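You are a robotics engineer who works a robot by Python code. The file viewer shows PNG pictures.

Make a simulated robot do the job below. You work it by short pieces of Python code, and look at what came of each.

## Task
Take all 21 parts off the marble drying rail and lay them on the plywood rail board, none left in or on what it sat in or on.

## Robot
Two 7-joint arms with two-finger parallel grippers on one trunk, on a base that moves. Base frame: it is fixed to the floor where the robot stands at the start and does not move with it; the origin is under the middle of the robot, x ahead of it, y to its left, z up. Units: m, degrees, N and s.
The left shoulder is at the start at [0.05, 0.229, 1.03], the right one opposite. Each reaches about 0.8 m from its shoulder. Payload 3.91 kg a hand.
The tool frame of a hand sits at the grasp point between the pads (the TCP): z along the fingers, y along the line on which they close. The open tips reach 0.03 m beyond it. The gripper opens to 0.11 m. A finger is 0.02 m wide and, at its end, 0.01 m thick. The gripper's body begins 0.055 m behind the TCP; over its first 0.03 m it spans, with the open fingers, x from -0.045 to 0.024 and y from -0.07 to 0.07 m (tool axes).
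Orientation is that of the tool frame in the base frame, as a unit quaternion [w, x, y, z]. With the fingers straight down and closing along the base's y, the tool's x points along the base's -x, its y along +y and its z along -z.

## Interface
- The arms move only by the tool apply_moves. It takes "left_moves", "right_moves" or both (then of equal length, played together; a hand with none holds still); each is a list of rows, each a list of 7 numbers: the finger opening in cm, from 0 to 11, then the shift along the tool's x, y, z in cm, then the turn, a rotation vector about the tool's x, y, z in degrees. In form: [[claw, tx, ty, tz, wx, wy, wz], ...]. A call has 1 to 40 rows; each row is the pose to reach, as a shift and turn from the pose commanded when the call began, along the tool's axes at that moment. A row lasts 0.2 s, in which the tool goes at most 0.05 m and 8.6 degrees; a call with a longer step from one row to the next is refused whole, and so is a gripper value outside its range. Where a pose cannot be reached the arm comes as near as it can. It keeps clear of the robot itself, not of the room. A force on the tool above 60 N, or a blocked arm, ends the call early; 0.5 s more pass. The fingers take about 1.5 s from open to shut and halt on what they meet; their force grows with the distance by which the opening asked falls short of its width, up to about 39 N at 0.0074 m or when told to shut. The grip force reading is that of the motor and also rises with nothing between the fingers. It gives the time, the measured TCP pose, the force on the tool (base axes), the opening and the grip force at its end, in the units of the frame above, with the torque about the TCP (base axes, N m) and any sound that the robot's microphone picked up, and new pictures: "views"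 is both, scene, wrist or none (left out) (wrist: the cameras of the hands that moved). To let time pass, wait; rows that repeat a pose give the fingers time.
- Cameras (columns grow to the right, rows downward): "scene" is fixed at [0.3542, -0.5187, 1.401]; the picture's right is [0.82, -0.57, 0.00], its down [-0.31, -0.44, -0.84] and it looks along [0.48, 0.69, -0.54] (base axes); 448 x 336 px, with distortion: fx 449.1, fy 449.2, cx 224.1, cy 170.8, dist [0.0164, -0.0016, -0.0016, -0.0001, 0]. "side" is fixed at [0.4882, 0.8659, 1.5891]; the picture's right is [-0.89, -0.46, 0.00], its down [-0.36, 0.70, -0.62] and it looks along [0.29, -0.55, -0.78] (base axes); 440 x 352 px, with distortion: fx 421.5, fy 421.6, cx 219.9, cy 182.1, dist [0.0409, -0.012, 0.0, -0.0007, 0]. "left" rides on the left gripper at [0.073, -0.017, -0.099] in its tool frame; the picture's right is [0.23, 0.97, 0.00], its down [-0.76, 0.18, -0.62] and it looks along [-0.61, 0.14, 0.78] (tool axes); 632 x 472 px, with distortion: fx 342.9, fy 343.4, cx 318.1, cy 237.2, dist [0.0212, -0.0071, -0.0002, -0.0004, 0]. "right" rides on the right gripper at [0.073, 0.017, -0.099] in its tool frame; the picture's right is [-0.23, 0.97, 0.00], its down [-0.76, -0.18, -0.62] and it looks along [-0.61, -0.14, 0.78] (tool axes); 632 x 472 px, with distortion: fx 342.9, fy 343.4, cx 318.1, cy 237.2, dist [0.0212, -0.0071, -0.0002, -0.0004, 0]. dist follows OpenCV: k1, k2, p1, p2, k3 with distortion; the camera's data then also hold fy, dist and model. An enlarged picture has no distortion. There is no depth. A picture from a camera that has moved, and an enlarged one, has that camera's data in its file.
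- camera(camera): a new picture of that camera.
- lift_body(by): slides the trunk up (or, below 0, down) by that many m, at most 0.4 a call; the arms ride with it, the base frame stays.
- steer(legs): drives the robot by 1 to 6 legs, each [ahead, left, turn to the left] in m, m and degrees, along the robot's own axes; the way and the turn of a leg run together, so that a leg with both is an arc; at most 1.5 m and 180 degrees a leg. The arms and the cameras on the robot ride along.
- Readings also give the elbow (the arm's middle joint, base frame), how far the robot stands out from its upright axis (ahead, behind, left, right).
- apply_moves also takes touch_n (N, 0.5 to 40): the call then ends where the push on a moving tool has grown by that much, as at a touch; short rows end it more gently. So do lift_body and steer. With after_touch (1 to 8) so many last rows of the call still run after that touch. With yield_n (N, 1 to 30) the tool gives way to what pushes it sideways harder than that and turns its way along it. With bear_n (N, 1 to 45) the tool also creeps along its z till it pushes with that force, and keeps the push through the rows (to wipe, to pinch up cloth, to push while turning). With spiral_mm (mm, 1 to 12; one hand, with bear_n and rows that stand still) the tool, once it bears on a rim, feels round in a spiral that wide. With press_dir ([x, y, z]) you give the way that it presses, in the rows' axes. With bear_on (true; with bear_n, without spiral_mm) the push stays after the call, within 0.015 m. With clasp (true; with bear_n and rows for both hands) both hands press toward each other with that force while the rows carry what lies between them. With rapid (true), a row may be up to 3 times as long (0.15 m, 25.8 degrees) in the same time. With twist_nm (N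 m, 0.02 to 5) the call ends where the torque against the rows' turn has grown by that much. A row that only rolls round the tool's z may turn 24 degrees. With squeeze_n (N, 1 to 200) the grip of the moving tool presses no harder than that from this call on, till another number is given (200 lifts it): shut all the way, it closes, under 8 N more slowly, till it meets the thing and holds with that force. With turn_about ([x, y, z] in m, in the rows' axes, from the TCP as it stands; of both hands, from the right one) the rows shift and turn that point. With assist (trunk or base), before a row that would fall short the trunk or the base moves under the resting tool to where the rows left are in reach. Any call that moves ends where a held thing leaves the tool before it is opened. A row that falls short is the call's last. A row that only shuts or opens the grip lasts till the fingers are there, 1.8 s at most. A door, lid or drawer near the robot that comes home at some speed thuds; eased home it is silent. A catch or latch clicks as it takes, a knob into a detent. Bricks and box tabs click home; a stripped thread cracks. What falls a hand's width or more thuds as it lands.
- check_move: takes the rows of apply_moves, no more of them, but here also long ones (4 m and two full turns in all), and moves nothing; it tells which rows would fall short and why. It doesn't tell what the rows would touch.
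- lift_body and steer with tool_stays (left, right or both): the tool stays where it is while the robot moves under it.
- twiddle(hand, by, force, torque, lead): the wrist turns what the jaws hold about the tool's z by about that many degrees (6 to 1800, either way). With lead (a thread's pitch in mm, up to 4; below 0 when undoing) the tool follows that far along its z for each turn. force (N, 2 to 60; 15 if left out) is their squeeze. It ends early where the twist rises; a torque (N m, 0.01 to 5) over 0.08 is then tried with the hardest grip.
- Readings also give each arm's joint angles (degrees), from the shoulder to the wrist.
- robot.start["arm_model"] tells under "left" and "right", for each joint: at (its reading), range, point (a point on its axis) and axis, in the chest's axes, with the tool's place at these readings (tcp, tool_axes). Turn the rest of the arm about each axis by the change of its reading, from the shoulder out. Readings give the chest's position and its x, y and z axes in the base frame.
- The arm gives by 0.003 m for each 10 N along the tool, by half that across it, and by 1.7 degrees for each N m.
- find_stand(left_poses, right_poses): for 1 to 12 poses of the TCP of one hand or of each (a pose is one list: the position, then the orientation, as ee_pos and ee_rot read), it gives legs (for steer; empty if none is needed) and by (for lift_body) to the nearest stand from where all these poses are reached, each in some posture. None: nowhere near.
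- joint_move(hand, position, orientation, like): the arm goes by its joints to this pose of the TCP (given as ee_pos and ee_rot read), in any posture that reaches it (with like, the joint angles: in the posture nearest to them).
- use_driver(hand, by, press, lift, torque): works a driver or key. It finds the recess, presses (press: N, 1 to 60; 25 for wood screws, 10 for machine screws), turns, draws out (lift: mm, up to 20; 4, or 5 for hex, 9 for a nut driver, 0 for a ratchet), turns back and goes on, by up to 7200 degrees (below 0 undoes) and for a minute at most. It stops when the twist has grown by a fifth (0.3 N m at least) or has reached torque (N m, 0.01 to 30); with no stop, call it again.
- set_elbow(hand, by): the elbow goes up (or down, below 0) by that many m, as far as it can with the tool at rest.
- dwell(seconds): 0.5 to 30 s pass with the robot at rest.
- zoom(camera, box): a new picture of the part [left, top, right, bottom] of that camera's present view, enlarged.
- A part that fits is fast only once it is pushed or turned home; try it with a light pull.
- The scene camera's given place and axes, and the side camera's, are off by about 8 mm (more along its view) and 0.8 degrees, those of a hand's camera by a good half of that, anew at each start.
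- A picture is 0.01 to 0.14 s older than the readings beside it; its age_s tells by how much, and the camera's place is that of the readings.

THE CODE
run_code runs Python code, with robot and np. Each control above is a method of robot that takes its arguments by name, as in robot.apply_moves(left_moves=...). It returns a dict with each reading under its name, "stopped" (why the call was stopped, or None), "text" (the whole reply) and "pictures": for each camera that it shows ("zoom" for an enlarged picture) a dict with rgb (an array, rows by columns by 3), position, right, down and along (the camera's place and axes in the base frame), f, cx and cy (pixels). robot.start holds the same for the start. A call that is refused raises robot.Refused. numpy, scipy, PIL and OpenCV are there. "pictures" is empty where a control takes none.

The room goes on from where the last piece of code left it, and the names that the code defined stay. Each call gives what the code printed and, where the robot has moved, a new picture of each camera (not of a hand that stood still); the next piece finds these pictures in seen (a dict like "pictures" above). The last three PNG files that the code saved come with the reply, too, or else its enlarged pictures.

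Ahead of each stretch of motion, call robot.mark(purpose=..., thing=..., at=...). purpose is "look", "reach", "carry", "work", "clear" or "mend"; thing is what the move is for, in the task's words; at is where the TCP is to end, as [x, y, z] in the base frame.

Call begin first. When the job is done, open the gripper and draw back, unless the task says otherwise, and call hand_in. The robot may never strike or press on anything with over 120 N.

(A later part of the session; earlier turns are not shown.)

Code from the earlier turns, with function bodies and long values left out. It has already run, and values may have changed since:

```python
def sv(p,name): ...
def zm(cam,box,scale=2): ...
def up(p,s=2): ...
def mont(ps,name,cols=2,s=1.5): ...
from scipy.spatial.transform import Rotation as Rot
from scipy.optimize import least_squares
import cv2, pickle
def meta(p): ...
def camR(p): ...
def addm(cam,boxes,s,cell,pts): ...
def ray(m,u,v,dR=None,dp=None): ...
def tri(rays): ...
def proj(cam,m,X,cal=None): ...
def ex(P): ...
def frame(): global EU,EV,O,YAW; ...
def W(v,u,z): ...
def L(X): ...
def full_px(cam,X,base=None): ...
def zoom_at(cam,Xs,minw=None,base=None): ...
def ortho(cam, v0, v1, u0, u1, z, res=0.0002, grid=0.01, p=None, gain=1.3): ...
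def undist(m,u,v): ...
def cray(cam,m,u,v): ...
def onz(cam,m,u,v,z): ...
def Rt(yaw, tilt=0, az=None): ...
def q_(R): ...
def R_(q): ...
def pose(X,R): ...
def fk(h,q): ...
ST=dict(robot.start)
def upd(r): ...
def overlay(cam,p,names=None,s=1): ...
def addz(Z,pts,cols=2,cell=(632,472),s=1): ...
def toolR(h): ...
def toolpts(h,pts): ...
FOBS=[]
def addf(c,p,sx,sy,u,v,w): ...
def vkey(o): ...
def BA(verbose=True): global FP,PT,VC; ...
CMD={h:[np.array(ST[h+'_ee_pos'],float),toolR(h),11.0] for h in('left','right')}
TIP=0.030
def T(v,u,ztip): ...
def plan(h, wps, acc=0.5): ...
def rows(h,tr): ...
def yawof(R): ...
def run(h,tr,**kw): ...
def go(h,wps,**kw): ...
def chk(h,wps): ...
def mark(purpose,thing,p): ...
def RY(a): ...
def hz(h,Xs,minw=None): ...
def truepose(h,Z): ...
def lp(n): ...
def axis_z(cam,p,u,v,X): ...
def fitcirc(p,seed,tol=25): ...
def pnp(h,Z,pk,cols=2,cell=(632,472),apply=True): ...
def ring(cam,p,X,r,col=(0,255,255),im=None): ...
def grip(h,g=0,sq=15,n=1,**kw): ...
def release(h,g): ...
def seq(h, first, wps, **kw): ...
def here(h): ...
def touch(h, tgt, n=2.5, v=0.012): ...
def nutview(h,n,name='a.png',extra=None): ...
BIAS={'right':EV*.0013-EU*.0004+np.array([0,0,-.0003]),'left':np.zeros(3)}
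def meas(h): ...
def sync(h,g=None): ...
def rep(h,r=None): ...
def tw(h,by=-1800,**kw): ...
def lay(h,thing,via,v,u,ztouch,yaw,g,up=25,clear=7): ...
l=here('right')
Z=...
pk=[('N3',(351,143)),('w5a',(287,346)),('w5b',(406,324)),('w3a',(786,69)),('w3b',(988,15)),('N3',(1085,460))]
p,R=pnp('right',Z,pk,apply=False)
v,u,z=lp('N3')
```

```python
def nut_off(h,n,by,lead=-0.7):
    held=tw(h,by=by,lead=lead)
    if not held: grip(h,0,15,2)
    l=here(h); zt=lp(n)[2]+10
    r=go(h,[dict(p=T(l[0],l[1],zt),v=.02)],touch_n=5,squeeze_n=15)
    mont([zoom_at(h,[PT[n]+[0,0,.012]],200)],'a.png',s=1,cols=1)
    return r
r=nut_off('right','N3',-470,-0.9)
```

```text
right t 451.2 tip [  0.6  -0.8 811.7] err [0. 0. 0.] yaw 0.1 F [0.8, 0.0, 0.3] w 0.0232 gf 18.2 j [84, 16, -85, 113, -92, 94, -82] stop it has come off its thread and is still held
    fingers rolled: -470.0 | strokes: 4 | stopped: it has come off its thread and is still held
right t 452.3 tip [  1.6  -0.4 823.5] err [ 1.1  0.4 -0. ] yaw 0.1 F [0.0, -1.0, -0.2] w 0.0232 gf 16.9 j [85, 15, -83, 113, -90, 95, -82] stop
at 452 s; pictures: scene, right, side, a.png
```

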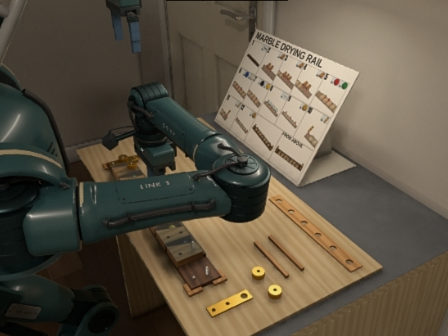

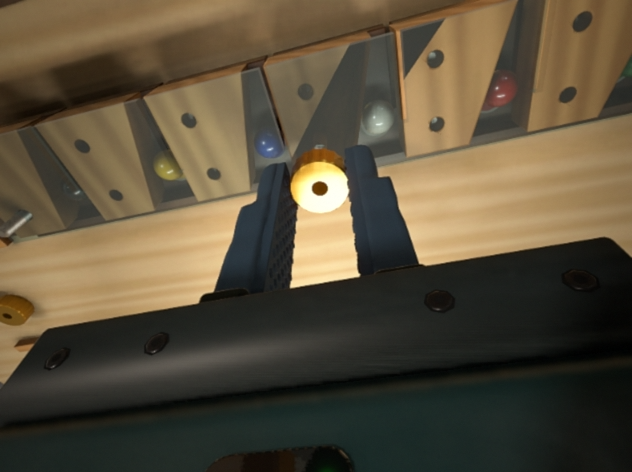

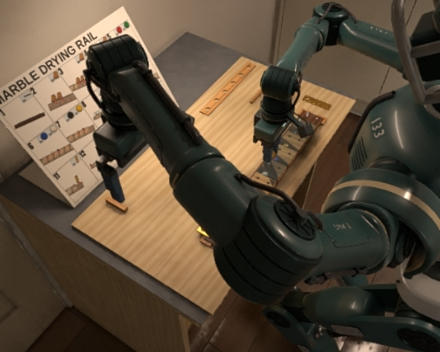

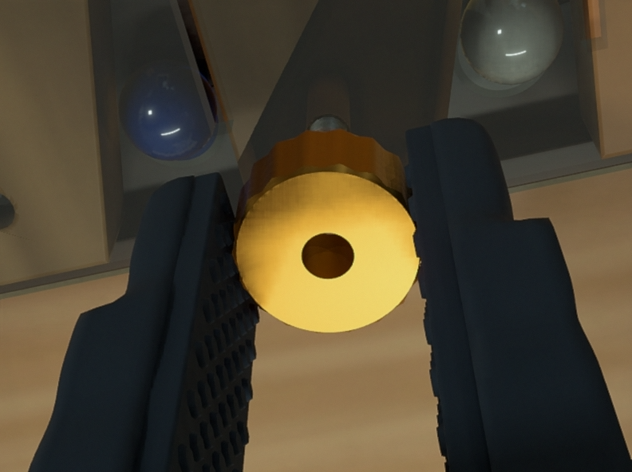

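```python
l=here('right')
ok=lay('right','middle thumb nut of the cover',[dict(p=T(l[0],l[1],835),v=.1,r=.008),dict(p=T(85,-220,820),R=RY(0),r=.03)],85,-220,771,0,3.3,up=100)
if ok:
    CMD['left']=[np.array(ST['left_ee_pos'],float),toolR('left'),11.0]
    v,u,z=lp('N1')
    mark('reach','thumb nut of the left strap',T(v,u,786))
    go('left',[dict(p=T(v,u,850),R=RY(-75),g=3.6,r=.04),dict(p=T(v,u,808),R=RY(-90),v=.08)])
    Z=[('left',zoom_at('left',[PT['N1'],PT['P1'],PT['H1'],PT['s1a'],PT['s1c']],250)),('left',zoom_at('left',[PT['N2'],PT['w1a'],PT['N1']],220))]
    mont([overlay(c,p) for c,p in Z],'a.png',s=1)
```

```text
right t 454.7 tip [  87.3 -220.1  778.6] err [ 2.3 -0.1  0.6] yaw -0.0 F [-0.4, 0.0, -0.9] w 0.0232 gf 17.3 j [78, 53, -82, 113, -96, 91, -120] stop 
right t 456.4 tip [  85.7 -218.8  769.1] err [0. 0. 0.] yaw -0.0 F [1.5, 0.3, 0.7] w 0.0232 gf 17.4 j [77, 53, -83, 113, -98, 90, -119] stop stopped in row 6 (right hand): the force on the tool changed by as much as was asked; the 
right t 458.3 tip [  86.9 -219.   872.6] err [1.9 1.  3.5] yaw -0.0 F [0.3, -0.6, 0.8] w 0.0335 gf 0.0 j [87, 52, -75, 112, -86, 101, -119] stop 
left t 461.6 tip [ -0.5 239.7 808.8] err [-0.4  0.6  0.8] yaw -90.2 F [-0.3, -0.5, -0.1] w 0.0358 gf 0.0 j [-44, 125, 36, 131, 100, -64, -27] stop
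at 462 s; pictures: scene, right, left, side, a.png
```

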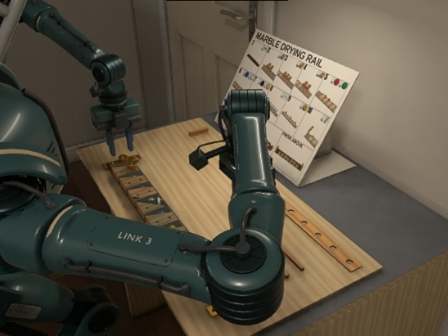

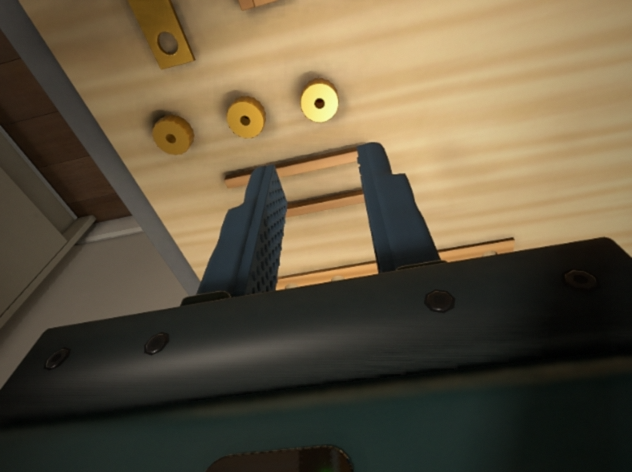

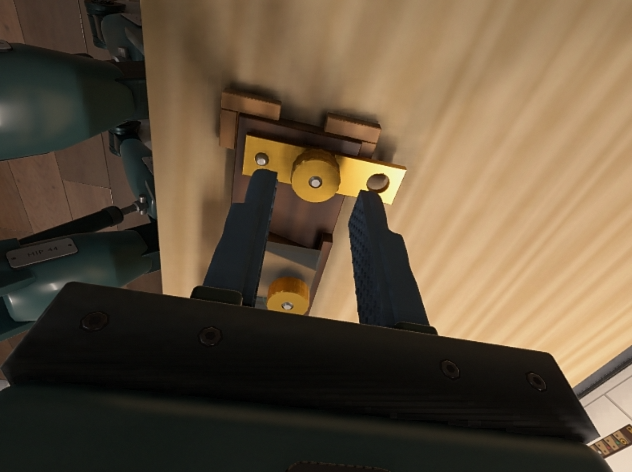

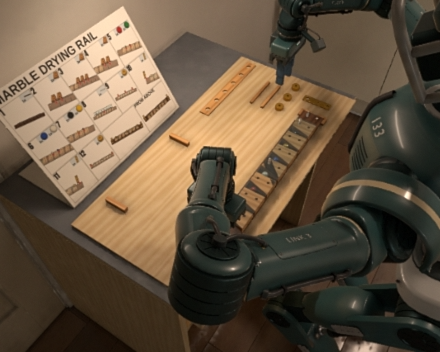

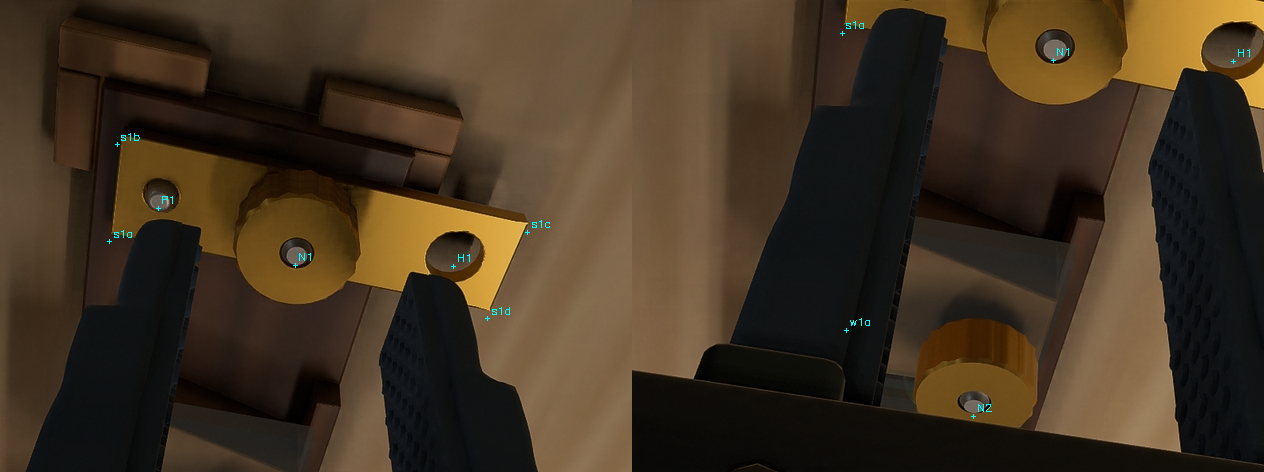

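```python
pk=[('N1',(296,255)),('P1',(160,200)),('H1',(455,256)),('s1b',(121,137)),('s1a',(112,234)),('s1c',(528,222)),('s1d',(488,310)),('N2',(973,405)),('N1',(1054,49))]
p,R=pnp('left',Z,pk,apply=False); CMD['left'][0]=p
BIAS['left']=(p-np.array(ST['left_ee_pos']))*.7
v,u,z=lp('N1')
go('left',[dict(p=T(v,u,799),R=RY(-90),v=.04,r=.004),dict(p=T(v,u,786.8),g=3.3,v=.04)])
mark('work','thumb nut of the left strap',T(v,u,789))
held=tw('left',by=-1500,lead=-0.5)
p2=nutview('left','N1')
```

```text
pnp tip [ -0.5 238.7 810.8] corr vs reading [-0.1 -0.9  2. ] vs cmd [-0.5 -0.4  2.8] res 1.7 z [0.0014 0.0012]
left t 462.7 tip [  0.3 240.7 787.3] err [0.4 1.6 0.5] yaw -90.1 F [0.3, 1.4, 5.2] w 0.0328 gf 0.1 j [-48, 126, 34, 131, 96, -60, -26] stop 
left t 532.9 tip [  0.6 241.1 790.8] err [0. 0. 0.] yaw 90.5 F [-0.4, -0.4, -0.1] w 0.0363 gf 0.1 j [-35, 144, 16, 131, 110, -41, 147] stop 
    fingers rolled: -1080.0 | strokes: 7
at 533 s; pictures: scene, left, side, a.png
```

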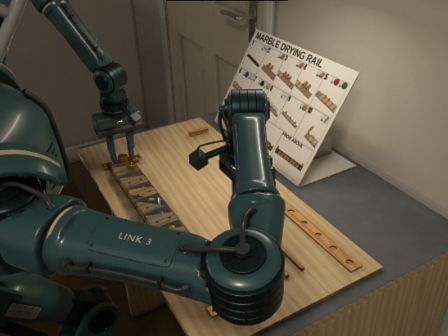

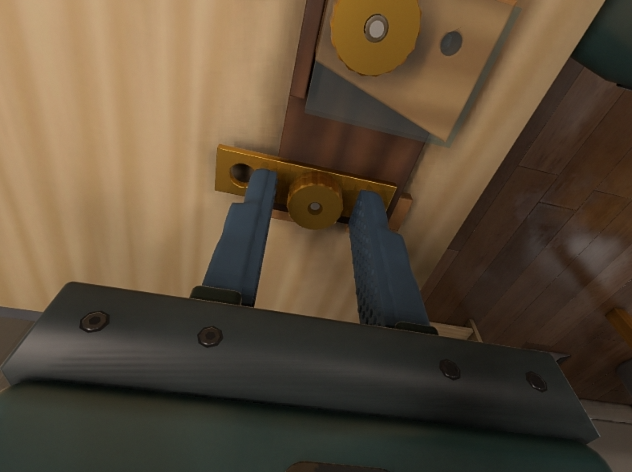

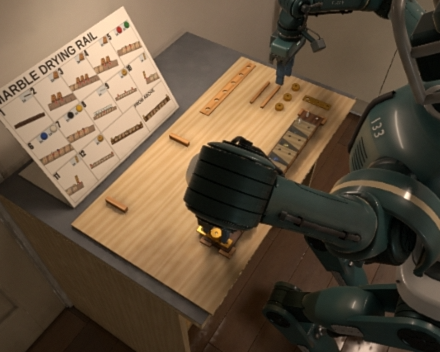

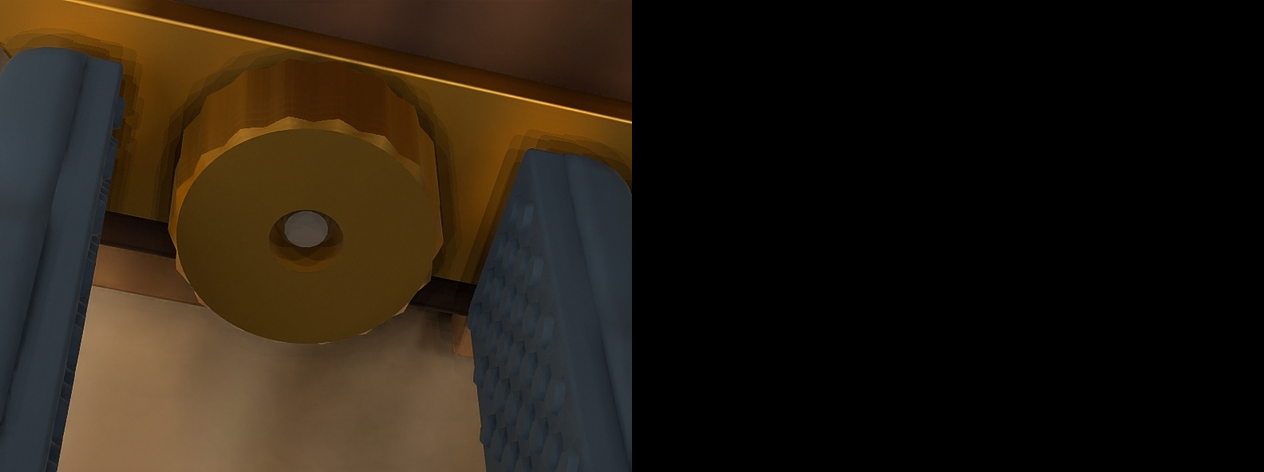

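```python
addz(Z,pk)
Z=[('left',zoom_at('left',[PT['N1'],PT['P1'],PT['H1'],PT['s1a'],PT['s1c']],250)),('left',zoom_at('left',[PT['N2'],PT['w1a']],220))]
ZF=[('left',zm('left',[205,155,311,234])),('left',zm('left',[320,175,426,254]))]
def fing(c,p,h=None,gain=1.6):
    h=h or c; im=np.clip(p['rgb']*gain,0,255).astype(np.uint8); w=ST[h+'_gripper_width']/2+.0005
    for sy in (-1,1):
        y=sy*w
        P=toolpts(h,[[-.0097,y,.0],[-.0097,y,.03],[.0097,y,.03],[.0097,y,0.],[.0097,y,.03],[.0097,y+sy*.01,.03],[.0097,y+sy*.01,0],[.0097,y+sy*.01,.03],[-.0097,y+sy*.01,.03],[-.0097,y,.03]])
        cv2.polylines(im,[proj(c,meta(p),P).round().astype(np.int32)],False,(255,255,0),1)
    return {'rgb':im}
ps=zoom_at('scene',[PT['N1']+[0,0,.005]]); pd=zoom_at('side',[PT['N1']+[0,0,.005]])
mont([overlay(c,p) for c,p in Z]+[fing(c,p) for c,p in ZF],'a.png',s=1)
mont([fing('scene',ps,'left'),fing('side',pd,'left')],'b.png',s=1.6)
```

```text
at 533 s; pictures: a.png, b.png
```

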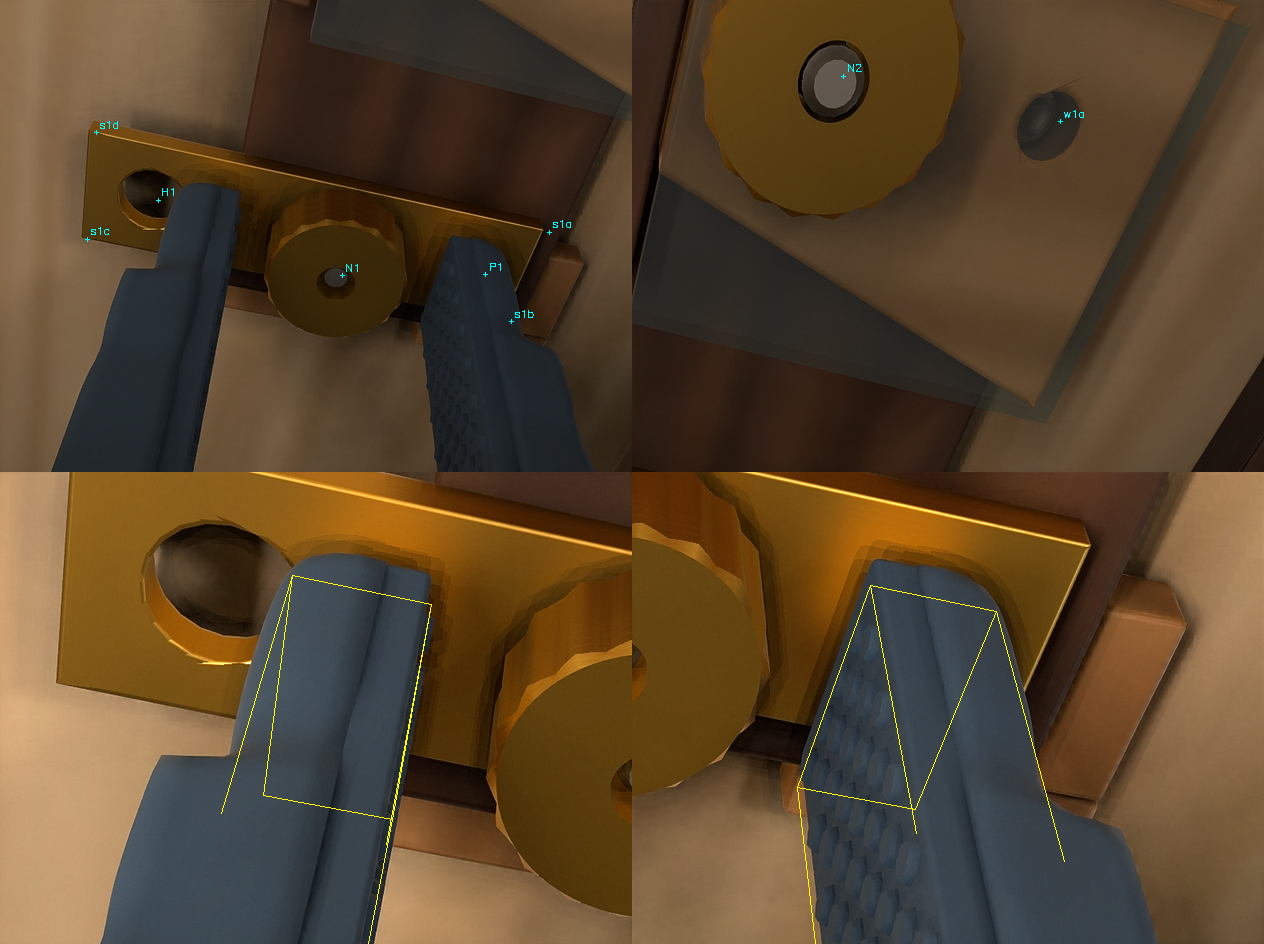

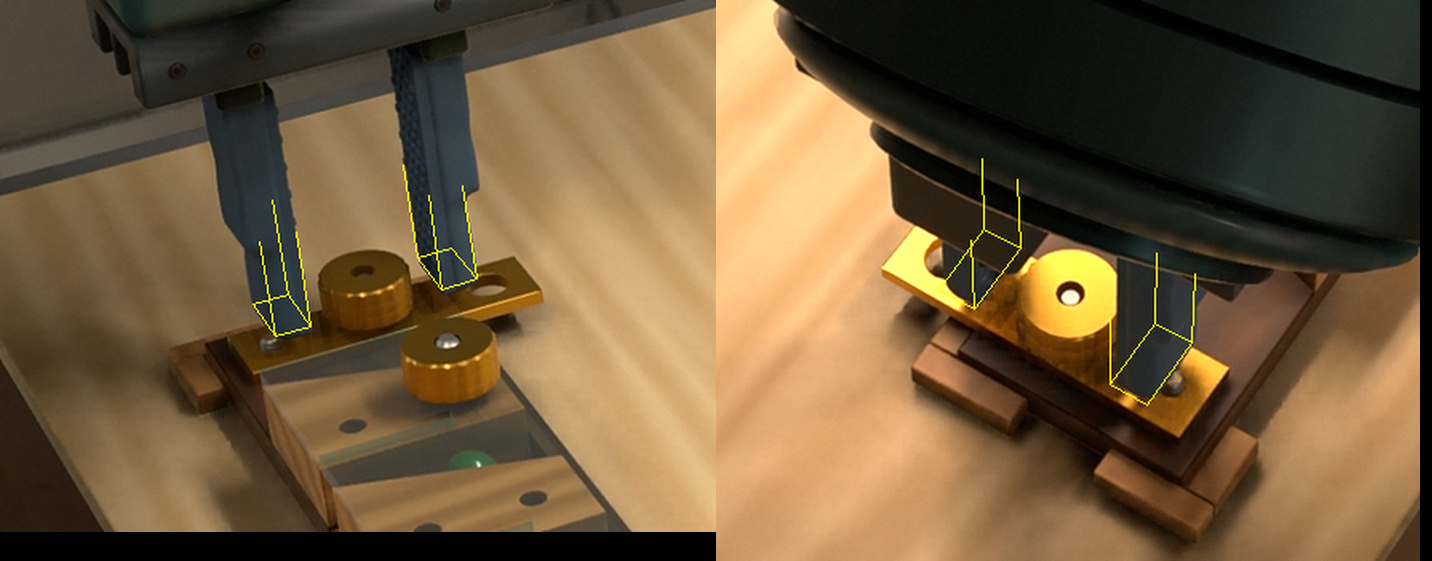

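```python
m=meta(ZF[0][1]); R=toolR('left'); print(R.inv().apply(np.array(m['position'])-ST['left_ee_pos']),R.inv().apply(m['along']),R.inv().apply(m['right']))
f=[f for f in FOBS if f[0]=='left'][0]; print(f[2].T@(np.array(f[1]['position'])-f[3]),f[2].T@f[1]['along'],f[2].T@f[1]['right'])
for f in FOBS:
    c,m,R,P,sx,sy,u,v,w=f
    o,d=cray(c,m,u,v); o=R.T@(o-P); d=R.T@d
    print(c,sx,sy,w,((o+d*(sx*.0097-o[0])/d[0])*1000).round(1))
for k,sx,sy,uv in [(0,1,-1,(432,571-472)),(1,1,1,(872-632,557-472)),(1,-1,1,(799-632,763-472))]:
    o,d=cray('left',meta(ZF[k][1]),*uv); Ri=toolR('left').inv(); o=Ri.apply(o-np.array(ST['left_ee_pos'])); d=Ri.apply(d)
    print((o+d*(sx*.0097-o[0])/d[0])*1000)
```

```text
[ 0.0736 -0.0171 -0.098 ] [-0.6056  0.1434  0.7828] [ 0.2255  0.9742 -0.0041]
[ 0.0725 -0.0165 -0.099 ] [-0.6082  0.1408  0.7811] [0.2262 0.9742 0.0005]
right 1 -1 0.11120000000000001 [  9.7 -55.7  31. ]
right -1 -1 0.11120000000000001 [ -9.7 -55.5  30.4]
right 1 1 0.11120000000000001 [ 9.7 55.8 30.8]
right -1 1 0.11120000000000001 [-9.7 55.7 30.6]
left 1 -1 0.11120000000000001 [  9.7 -55.5  30.1]
left -1 -1 0.11120000000000001 [ -9.7 -55.6  30.4]
left 1 1 0.11120000000000001 [ 9.7 55.6 30.5]
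left -1 1 0.11120000000000001 [-9.7 55.5 30.1]
right 1 -1 0.0414 [  9.7 -20.7  29.5]
right -1 -1 0.0414 [ -9.7 -21.   30.2]
right 1 1 0.0414 [ 9.7 20.7 29.5]
[  9.7    -18.9997  34.8272]
[ 9.7    19.2755 34.372 ]
[-9.7    19.0559 33.3328]
at 533 s; pictures: none, as the robot has not moved
```

```python
def mount(h):
    s=-1 if h=='left' else 1
    al=np.array([-0.6072,-s*0.1415,0.7818]); al/=np.linalg.norm(al); ri=np.array([-s*0.227,0.974,0]); ri-=al*(ri@al); ri/=np.linalg.norm(ri)
    return np.array([.073,s*.017,-.099]),np.array([ri,np.cross(al,ri),al]).T
def setmeta(m,h,P,R):
    t,M=mount(h); A=R@M; m=dict(m); m.update(position=P+R@t,right=A[:,0],down=A[:,1],along=A[:,2]); return m
def fixm(h,m): return setmeta(m,h,np.array(ST[h+'_ee_pos']),toolR(h).as_matrix()) if h in('left','right') else m
def zm(cam,box):
    return fixm(cam,robot.zoom(camera=cam,box=box)['pictures']['zoom'])
def full_px(cam,X,base=None):
    return proj(cam,meta(fixm(cam,robot.start['pictures'][cam])),X)
FOBS[:]=[(f[0],setmeta(f[1],f[0],f[3],f[2]))+f[2:] for f in FOBS]
ZF=[(c,fixm(c,p)) for c,p in ZF]; Z=[(c,fixm(c,p)) for c,p in Z]
for k,sx,sy,uv in [(0,1,-1,(432,571-472)),(1,1,1,(872-632,557-472)),(1,-1,1,(799-632,763-472))]: addf('left',ZF[k][1],sx,sy,*uv,ST['left_gripper_width']+.001)
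addz(Z,[('N1',(335,276)),('s1d',(89,130)),('s1c',(82,236)),('s1a',(543,229)),('N2',(835,84)),('w1a',(1048,126))])
import inspect
BA()
p,R=truepose('left',Z); print(L(p)*1000,L(ST['left_ee_pos'])*1000)
for n in ['N1','N2','N3','N4','N5','P1','P5','w2a','w2b','s5a','s1a','m1','m6']: print(n,(L(PT[n])*1000).round(1),end='; ')
```

```text
rms 0.7301196287570687 [] fing 4.245877410081533 [0.0098 0.0303]
scene [-0.23  0.1   1.05] [-3.1  7.5  1. ]
side [-0.58 -0.07 -0.19] [  3.5   6.6 -12.8]
left [-0.19 -0.01 -0.16] [ 1.6 -5.1 -9.4]
right [-0.22 -0.44  0.12] [0.4 3.6 1.6]
left [0.346  0.321  1.1748] [-0.08 -0.05  0.04] [ 0.9  2.1 -1.1]
left [0.6968 0.5266 0.9365] [-0.01 -0.01 -0.03] [-0.1  0.6  1.3]
left [0.7187 0.3802 0.9179] [-0.02  0.03  0.03] [-0.5 -1.1 -0.8]
left [0.7243 0.5308 1.1746] [ 0.02 -0.   -0.01] [-0. -0. -0.]
right [ 0.3393 -0.0368  1.1019] [-0.03 -0.06  0.1 ] [-0.1  0.4  0.6]
right [0.5927 0.0143 0.941 ] [-0.   -0.05 -0.  ] [1.  0.1 0.2]
right [0.6872 0.1736 1.1031] [-0.04  0.03 -0.04] [-0.1 -0.2 -0.4]
-5.335222432091763 [0.6847 0.2149 0.8132]
[ -0.0119 239.8114 818.5403] [  0.461  241.0406 819.4   ]
N1 [ -0.  239.4 794.2]; N2 [ -0.2 167.6 813.3]; N3 [  0.    0.  813.2]; N4 [   0.1 -167.7  813.1]; N5 [  -0.  -223.6  794.3]; P1 [-27.9 239.5 783.5]; P5 [ -28.1 -223.3  783.6]; w2a [-27.9 111.7 795.9]; w2b [  0.  111.5 795.9]; s5a [ -36.8 -212.7  781.6]; s1a [-36.7 228.6 781.6]; m1 [ 252.6 -101.9  772. ]; m6 [ 252.8 -331.5  772. ];
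at 533 s; pictures: none, as the robot has not moved
```

```python
BIAS['left']=-EV*.0003-EU*.0006
def pnp(h,Z,pk,cols=2,cell=(632,472),apply=False):
    ob=[]
    for name,(X,Y) in pk:
        k=int(X//cell[0])+cols*int(Y//cell[1]); ob.append((meta(Z[k][1]),PT[name] if isinstance(name,str) else name,np.array([X%cell[0],Y%cell[1]])))
    c=np.array(ob[0][0]['position'])
    def f(x):
        dR=Rot.from_rotvec(x[:3]); r=[(proj(h,m,c+dR.inv().apply(P-c-x[3:]))-uv)/1.2 for m,P,uv in ob]
        return np.r_[np.concatenate(r),x[:3]/np.radians(.1),(x[3:]-BIAS[h])/.001]
    s=least_squares(f,np.zeros(6),x_scale='jac'); x=s.x; dR=Rot.from_rotvec(x[:3])
    p=c+x[3:]+dR.apply(np.array(ST[h+'_ee_pos'])-c); R=dR*toolR(h)
    l=L(p)*1000; l[2]-=TIP*1000
    print('pnp tip',l.round(1),'vs raw reading',((L(p)-L(ST[h+'_ee_pos']))*1000).round(1),'vs cmd',((L(p)-L(CMD[h][0]))*1000).round(1),'res',np.abs(s.fun[:-6]).max().round(1),'z',R.apply([0,0,1])[:2].round(4))
    if apply: CMD[h][0]=p
    return p,R
r=nut_off('left','N1',-450,-0.7)
```

```text
left t 574.6 tip [ -0.4 239.1 789.4] err [0. 0. 0.] yaw 0.9 F [-0.5, -1.6, 0.1] w 0.0363 gf 0.1 j [-41, 132, 26, 131, 102, -53, 62] stop 
    fingers rolled: -450.0 | strokes: 4
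left t 575.9 tip [ -0.4 239.1 789.4] err [0. 0. 0.] yaw 0.9 F [0.1, -0.8, 0.8] w 0.0233 gf 12.4 j [-41, 132, 26, 131, 102, -53, 62] stop 
left t 577.0 tip [ -1.2 240.2 805.9] err [-0.8  1.1  1.7] yaw 0.9 F [-0.1, -0.4, -1.2] w 0.0233 gf 12.0 j [-38, 132, 27, 131, 105, -56, 60] stop
at 577 s; pictures: scene, left, side, a.png
```

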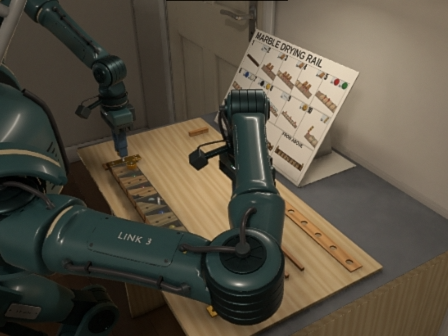

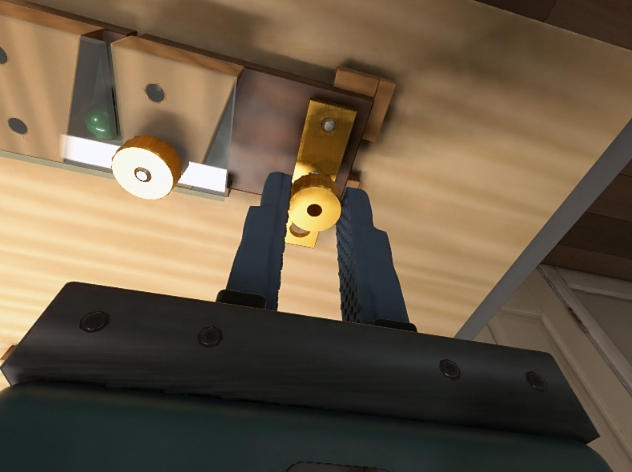

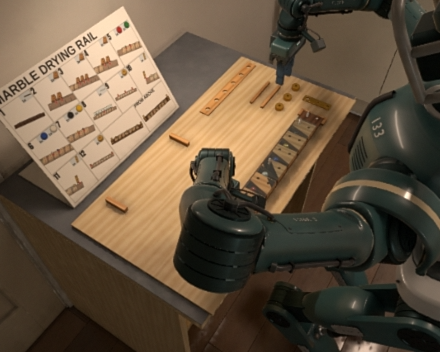

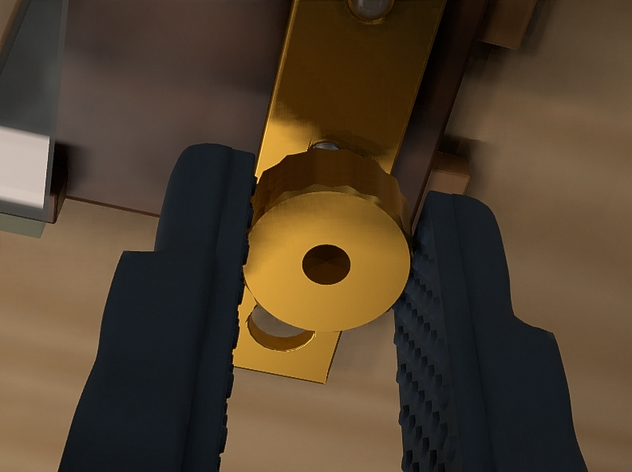

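```python
l=here('left')
ok=lay('left','thumb nut of the left strap',[dict(p=T(l[0],l[1],818),v=.1,r=.008),dict(p=T(92,325,812),R=RY(0),r=.025)],92,325,771.5,0,3.3)
if ok:
    mark('reach','left strap',T(4,239.4,778.5))
    go('left',[dict(p=T(78,312,815),r=.02),dict(p=T(4,239.4,818),R=RY(0),g=3.2,r=.02),dict(p=T(4,239.4,787),v=.08)])
    Z=[('left',zoom_at('left',[PT['N1'],PT['P1'],PT['H1'],PT['s1a'],PT['s1c']],250)),('left',zoom_at('left',[PT['N2'],PT['w1a'],PT['w2b']],220))]
    mont([overlay(c,p) for c,p in Z],'a.png',s=1)
```

```text
left t 578.8 tip [ 93.6 327.3 779.4] err [1.6 2.3 0.9] yaw 0.1 F [0.0, 0.8, 0.0] w 0.0233 gf 12.4 j [-47, 128, 26, 107, 109, -57, 35] stop 
left t 580.5 tip [ 92.3 326.  772.2] err [0. 0. 0.] yaw 0.1 F [-0.5, 0.9, -0.1] w 0.0233 gf 12.3 j [-48, 128, 26, 107, 108, -56, 35] stop stopped in row 6 (left hand): the force on the tool changed by as much as was asked; the c
left t 581.9 tip [ 95.5 324.5 797.4] err [ 3.5 -0.5  0.2] yaw 0.1 F [0.7, -0.4, 0.9] w 0.0333 gf 0.1 j [-45, 128, 26, 107, 110, -60, 34] stop 
left t 583.7 tip [  3.4 238.3 786.1] err [-0.6 -1.1 -0.9] yaw 0.1 F [-0.2, -0.1, -0.3] w 0.0326 gf 0.0 j [-41, 134, 25, 130, 101, -52, 62] stop
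at 584 s; pictures: scene, left, side, a.png
```

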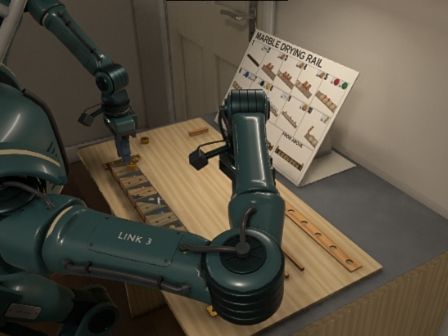

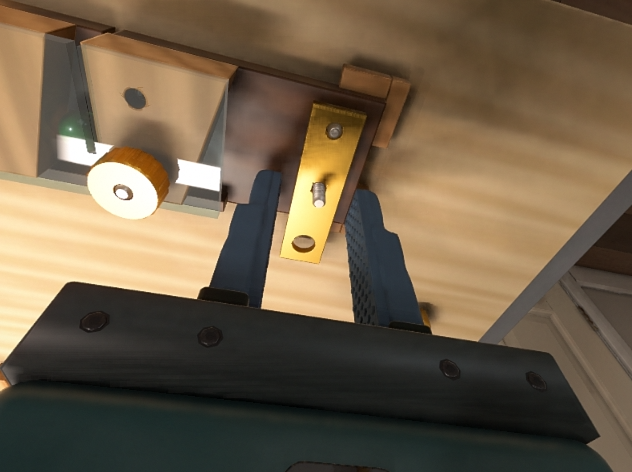

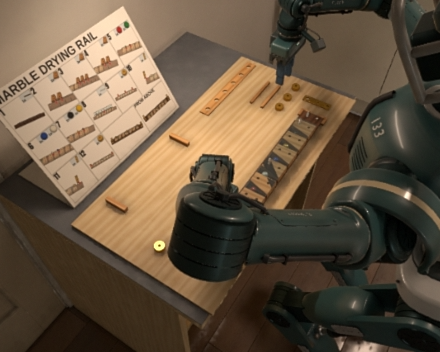

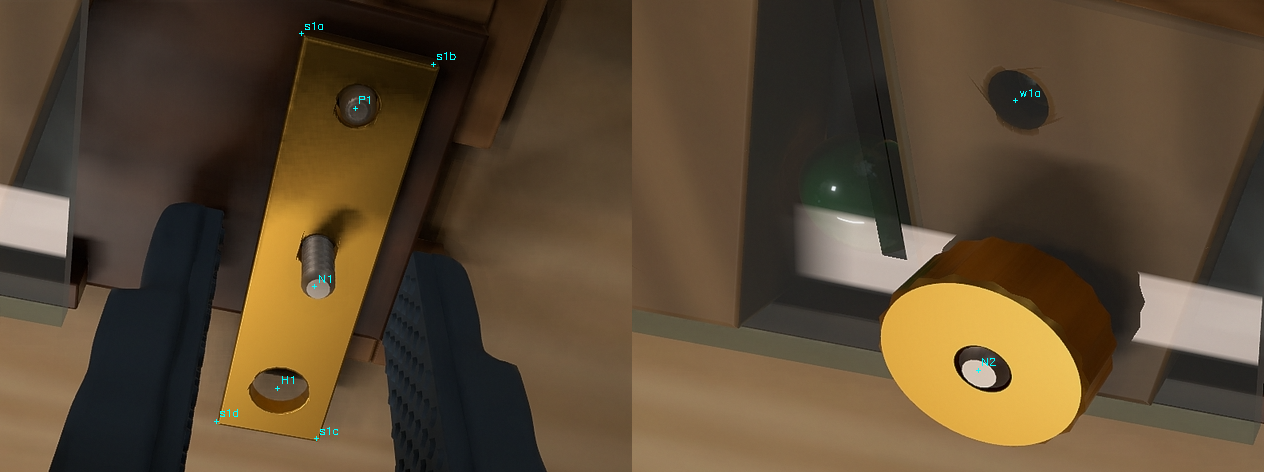

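```python
pnp('left',Z,[('P1',(358,108)),('N1',(318,289)),('w1a',(1018,99)),('N2',(979,373))],apply=True)
r=touch('left',T(4,239.4,774))
if r['stopped']:
    grip('left',0,18,2)
    l=here('left'); mark('carry','left strap',T(4,315,768))
    r=go('left',[dict(p=T(l[0],l[1],l[2]+19),v=.02)],touch_n=6)
mont([zoom_at('left',[PT['N1']+[0,0,.002]],260),zoom_at('scene',[PT['N1']+[0,0,.01]])],'a.png',s=1)
```

```text
pnp tip [  4.  238.4 785.3] vs raw reading [ 0.3 -0.6 -0.8] vs cmd [ 0.  -1.  -1.7] res 1.2 z [0.     0.0021]
left t 585.2 tip [  3.  239.  780.1] err [0. 0. 0.] yaw 0.1 F [1.2, 0.5, 0.5] w 0.0326 gf 0.1 j [-42, 134, 25, 130, 100, -51, 62] stop stopped in row 5 (left hand): the force on the tool changed by as much as was asked; the c
left t 586.6 tip [  3.7 238.7 777.3] err [-0.3 -0.7 -2.8] yaw 0.1 F [0.4, -0.6, -0.2] w 0.0214 gf 15.1 j [-42, 134, 25, 130, 100, -51, 62] stop 
left t 588.0 tip [  2.9 240.6 797.7] err [-1.1  1.2 -1.4] yaw 0.1 F [-0.1, 0.5, -1.4] w 0.0213 gf 18.3 j [-39, 132, 26, 131, 103, -54, 60] stop
at 588 s; pictures: scene, left, side, a.png
```

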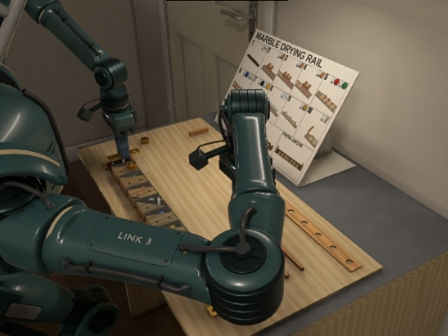

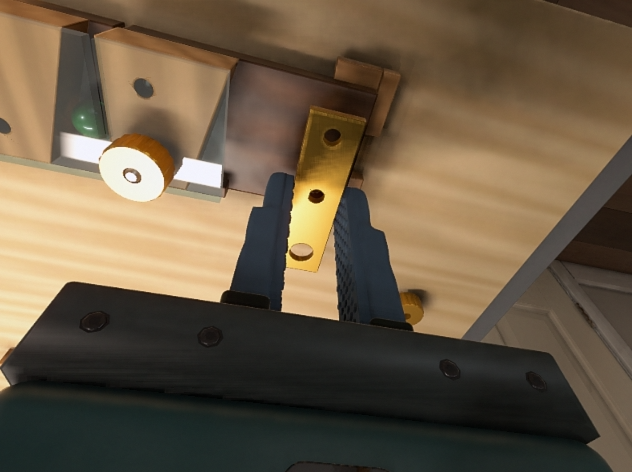

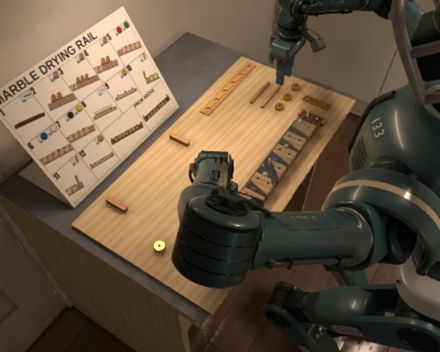

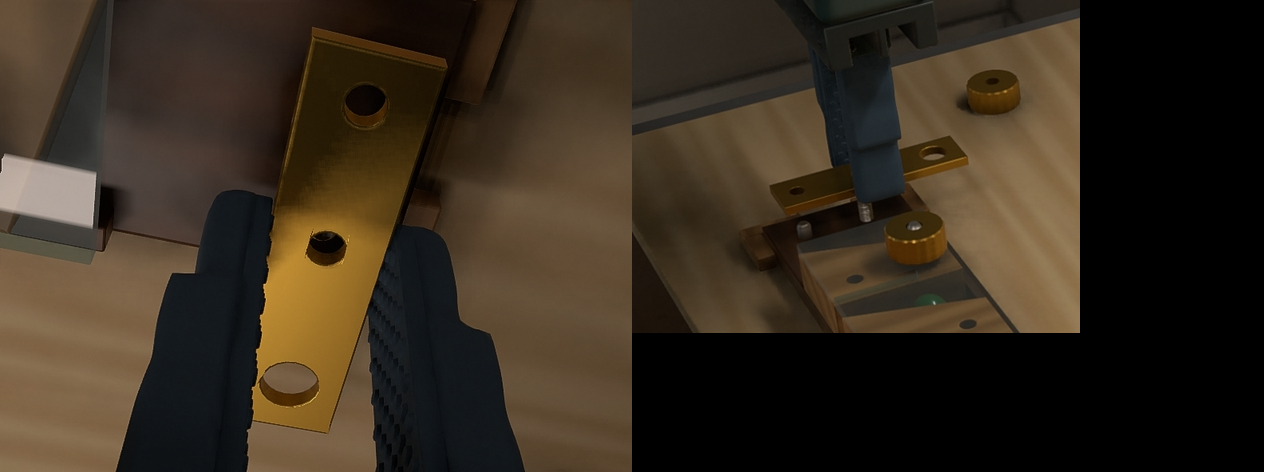

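```python
ok=lay('left','left strap',[dict(p=T(4,242,809),v=.08,r=.008),dict(p=T(4,315,807),v=.15,r=.02)],4,315,768,0,3.2)
if ok:
    v,u,z=lp('N2')
    mark('reach','left thumb nut of the cover',T(v,u,804))
    go('left',[dict(p=T(4,298,835),R=RY(-20),r=.03),dict(p=T(v,u,840),R=RY(-80),g=3.5,r=.02),dict(p=T(v,u,818),R=RY(-90),v=.08)])
    Z=[('left',zoom_at('left',[PT['N2'],PT['w1a'],PT['w2a'],PT['w2b']],250)),('left',zoom_at('left',[PT['N1'],PT['P1'],PT['N2']],220))]
    mont([overlay(c,p) for c,p in Z],'a.png',s=1)
```

```text
left t 589.4 tip [  6.2 316.3 772.2] err [ 2.2  1.3 -2.8] yaw 0.1 F [-0.3, -1.0, -0.6] w 0.0213 gf 18.8 j [-34, 119, 14, 127, 97, -57, 47] stop 
left t 590.8 tip [  5.  316.7 768.9] err [0. 0. 0.] yaw 0.1 F [0.6, -0.2, 0.1] w 0.0213 gf 19.0 j [-35, 119, 14, 127, 96, -56, 47] stop stopped in row 4 (left hand): the force on the tool changed by as much as was asked; the c
left t 592.2 tip [  4.6 315.8 794.4] err [0.6 0.8 0.5] yaw 0.1 F [0.2, 0.5, -0.8] w 0.032 gf 0.0 j [-29, 119, 14, 127, 100, -60, 45] stop 
left t 595.1 tip [ -2.8 169.3 819.7] err [-2.7  1.7  1.7] yaw -89.9 F [0.0, -0.9, 0.4] w 0.0353 gf 0.0 j [-48, 138, 45, 131, 105, -60, -16] stop
at 595 s; pictures: scene, left, side, a.png
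```

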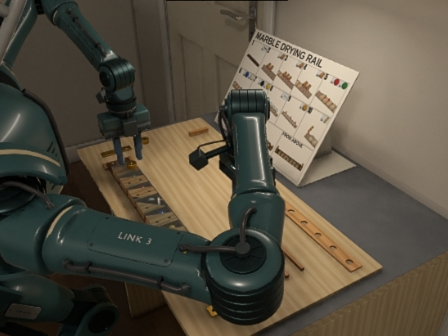

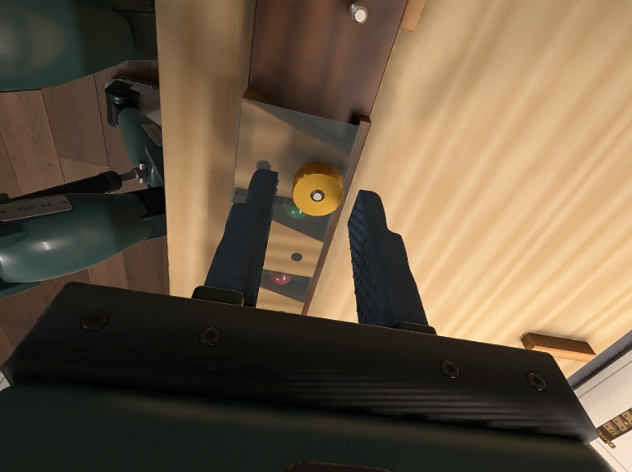

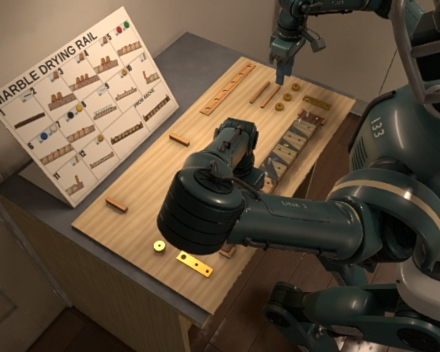

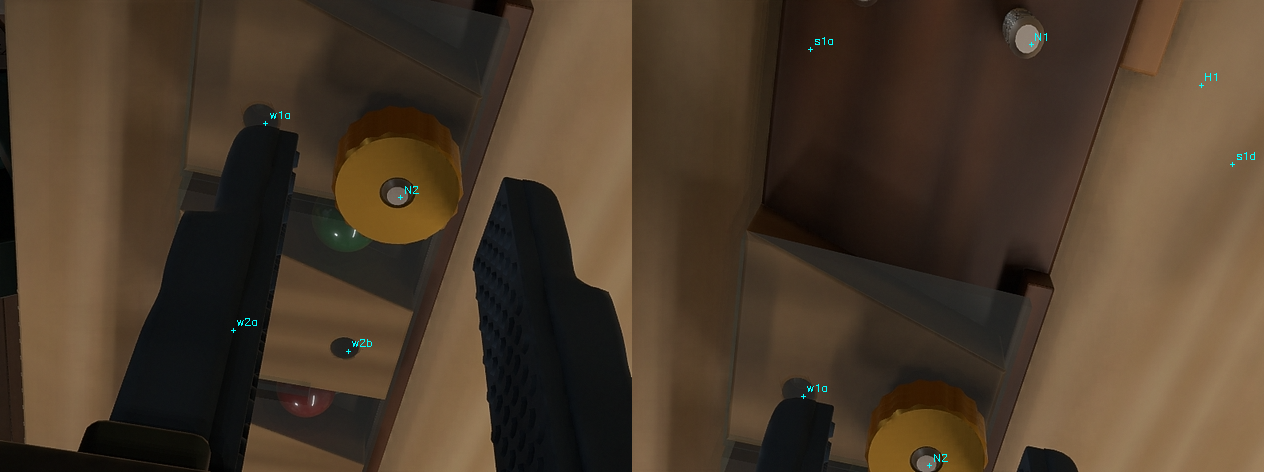

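```python
pnp('left',Z,[('N2',(397,196)),('w2b',(345,348)),('N1',(1027,38)),('N2',(926,464))],apply=True)
v,u,z=lp('N2')
go('left',[dict(p=T(v,u,812),R=RY(-90),v=.04,r=.004),dict(p=T(v,u,804),g=3.3,v=.04)])
mark('work','left thumb nut of the cover',T(v,u,807))
held=tw('left',by=-1500,lead=-0.7)
p2=nutview('left','N2')
```

```text
pnp tip [ -1.7 169.2 819.1] vs raw reading [ 0.8 -0.7 -0.6] vs cmd [-1.6  1.6  1.1] res 1.1 z [0.0006 0.0022]
left t 596.2 tip [  1.6 167.9 803.9] err [ 1.8  0.3 -0.1] yaw -89.9 F [0.2, 0.3, 0.6] w 0.0325 gf 0.2 j [-51, 140, 44, 130, 102, -58, -15] stop 
left t 667.1 tip [  1.  166.1 808.7] err [0. 0. 0.] yaw 80.7 F [0.2, 0.8, -0.1] w 0.0371 gf 0.0 j [-43, 147, 36, 130, 109, -50, 152] stop 
    fingers rolled: -1070.0 | strokes: 7
at 667 s; pictures: scene, left, side, a.png
```

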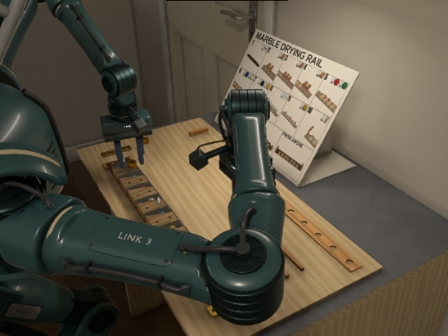

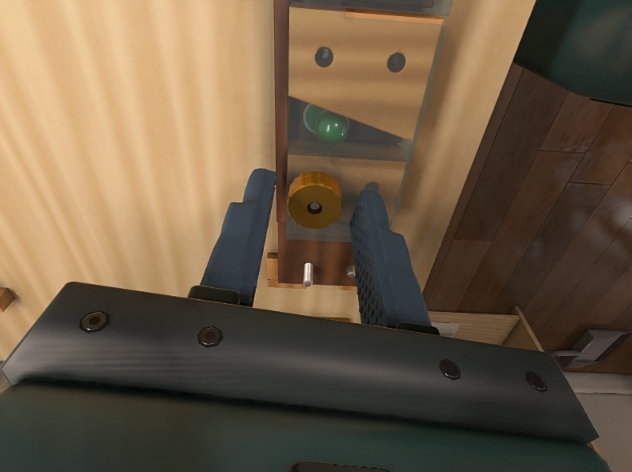

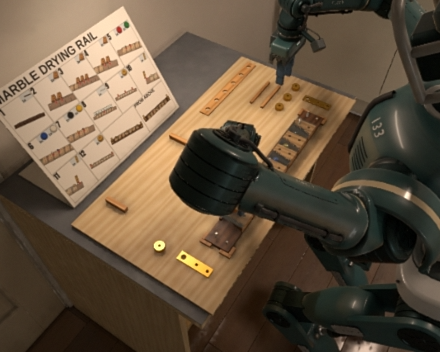

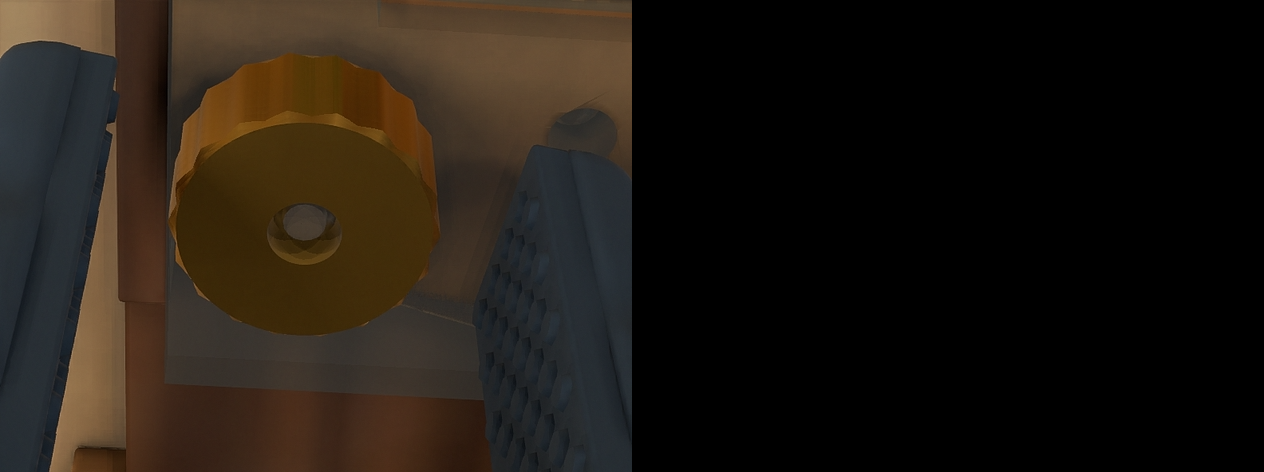

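```python
ZC=[('left',zm('left',[370,0,476,79])),('left',zm('left',[255,175,361,254]))]
r=nut_off('left','N2',-460,-0.5)
```

```text
left t 708.6 tip [  0.9 167.3 809.9] err [0. 0. 0.] yaw 0.4 F [0.3, 0.0, 0.9] w 0.0371 gf 0.1 j [-48, 142, 42, 130, 105, -57, 74] stop 
    fingers rolled: -460.0 | strokes: 4
left t 710.0 tip [  0.9 167.3 809.9] err [0. 0. 0.] yaw 0.4 F [-0.6, 0.4, -0.5] w 0.0231 gf 14.9 j [-48, 142, 42, 130, 105, -57, 74] stop 
left t 711.3 tip [  0.9 166.4 823.7] err [-0.  -0.9  0.4] yaw 0.4 F [0.8, -0.2, -0.8] w 0.0231 gf 14.8 j [-49, 139, 47, 130, 106, -62, 73] stop
at 711 s; pictures: scene, left, side, a.png
```

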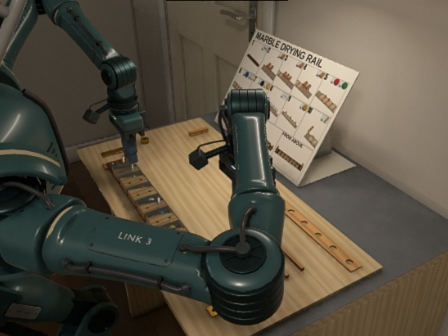

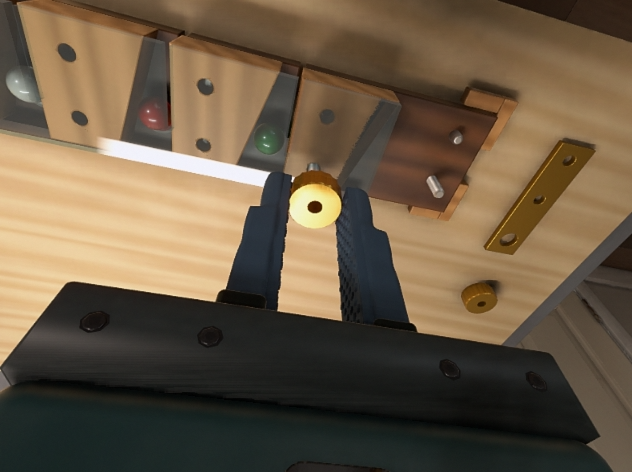

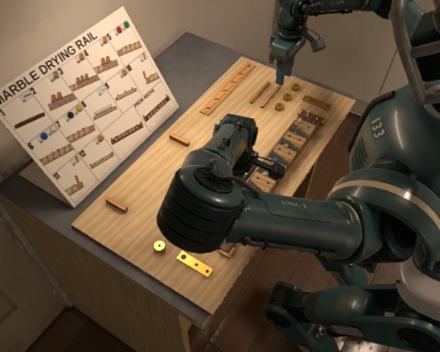

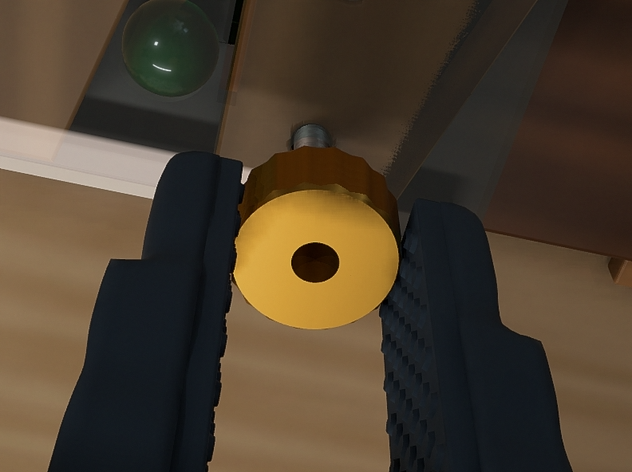

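```python
l=here('left')
ok=lay('left','left thumb nut of the cover',[dict(p=T(l[0],l[1],836),v=.1,r=.008),dict(p=T(92,272,820),R=RY(0),r=.025)],92,272,774,0,3.3)
if ok:
    mark('reach','clear cover',T(-13.5,7.5,796.5))
    go('left',[dict(p=T(85,250,840),R=RY(-10),r=.03),dict(p=T(-13.5,7.5,845),R=RY(-88),g=7.0,r=.02),dict(p=T(-13.5,7.5,812),R=RY(-90),v=.08)])
    Z=[('left',zoom_at('left',[PT['N3'],PT['w4a'],PT['w5a'],PT['w5b'],W(.02,0,.8),W(-.05,0,.8)],280)),('left',zoom_at('left',[PT['w3a'],PT['w3b'],W(.02,.05,.8),W(-.05,.05,.8)],250))]
    mont([overlay(c,p) for c,p in Z],'a.png',s=1)
    mont([p for c,p in ZC],'b.png',s=1)
```

```text
left t 713.3 tip [ 94.2 271.7 779.8] err [ 2.2 -0.3 -1.2] yaw 0.1 F [-0.4, -0.4, -0.5] w 0.0231 gf 14.9 j [-54, 131, 37, 110, 105, -60, 46] stop 
left t 714.9 tip [ 92.2 272.7 773.3] err [0. 0. 0.] yaw 0.1 F [-0.5, 0.4, -0.1] w 0.0231 gf 14.9 j [-55, 131, 36, 109, 104, -59, 46] stop stopped in row 6 (left hand): the force on the tool changed by as much as was asked; the c
left t 716.3 tip [ 90.8 271.9 798.9] err [-1.2 -0.1  0.6] yaw 0.1 F [-0.3, -0.1, 1.3] w 0.0332 gf 0.1 j [-51, 130, 37, 110, 107, -62, 45] stop 
left t 718.6 tip [ 17.9  90.6 844.4] err [31.4 83.1 32.4] yaw -62.1 F [0.2, 1.0, -0.2] w 0.0603 gf 0.0 j [-66, 146, 71, 121, 104, -75, 21] stop 
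    left hand out of reach, approached as far as the arm can: row 10 (row 10: joint 1, 2 at its end (1 is at the shoulder); short by 0.021 m and 6.0 degrees)
at 719 s; pictures: scene, left, side, a.png, b.png
```

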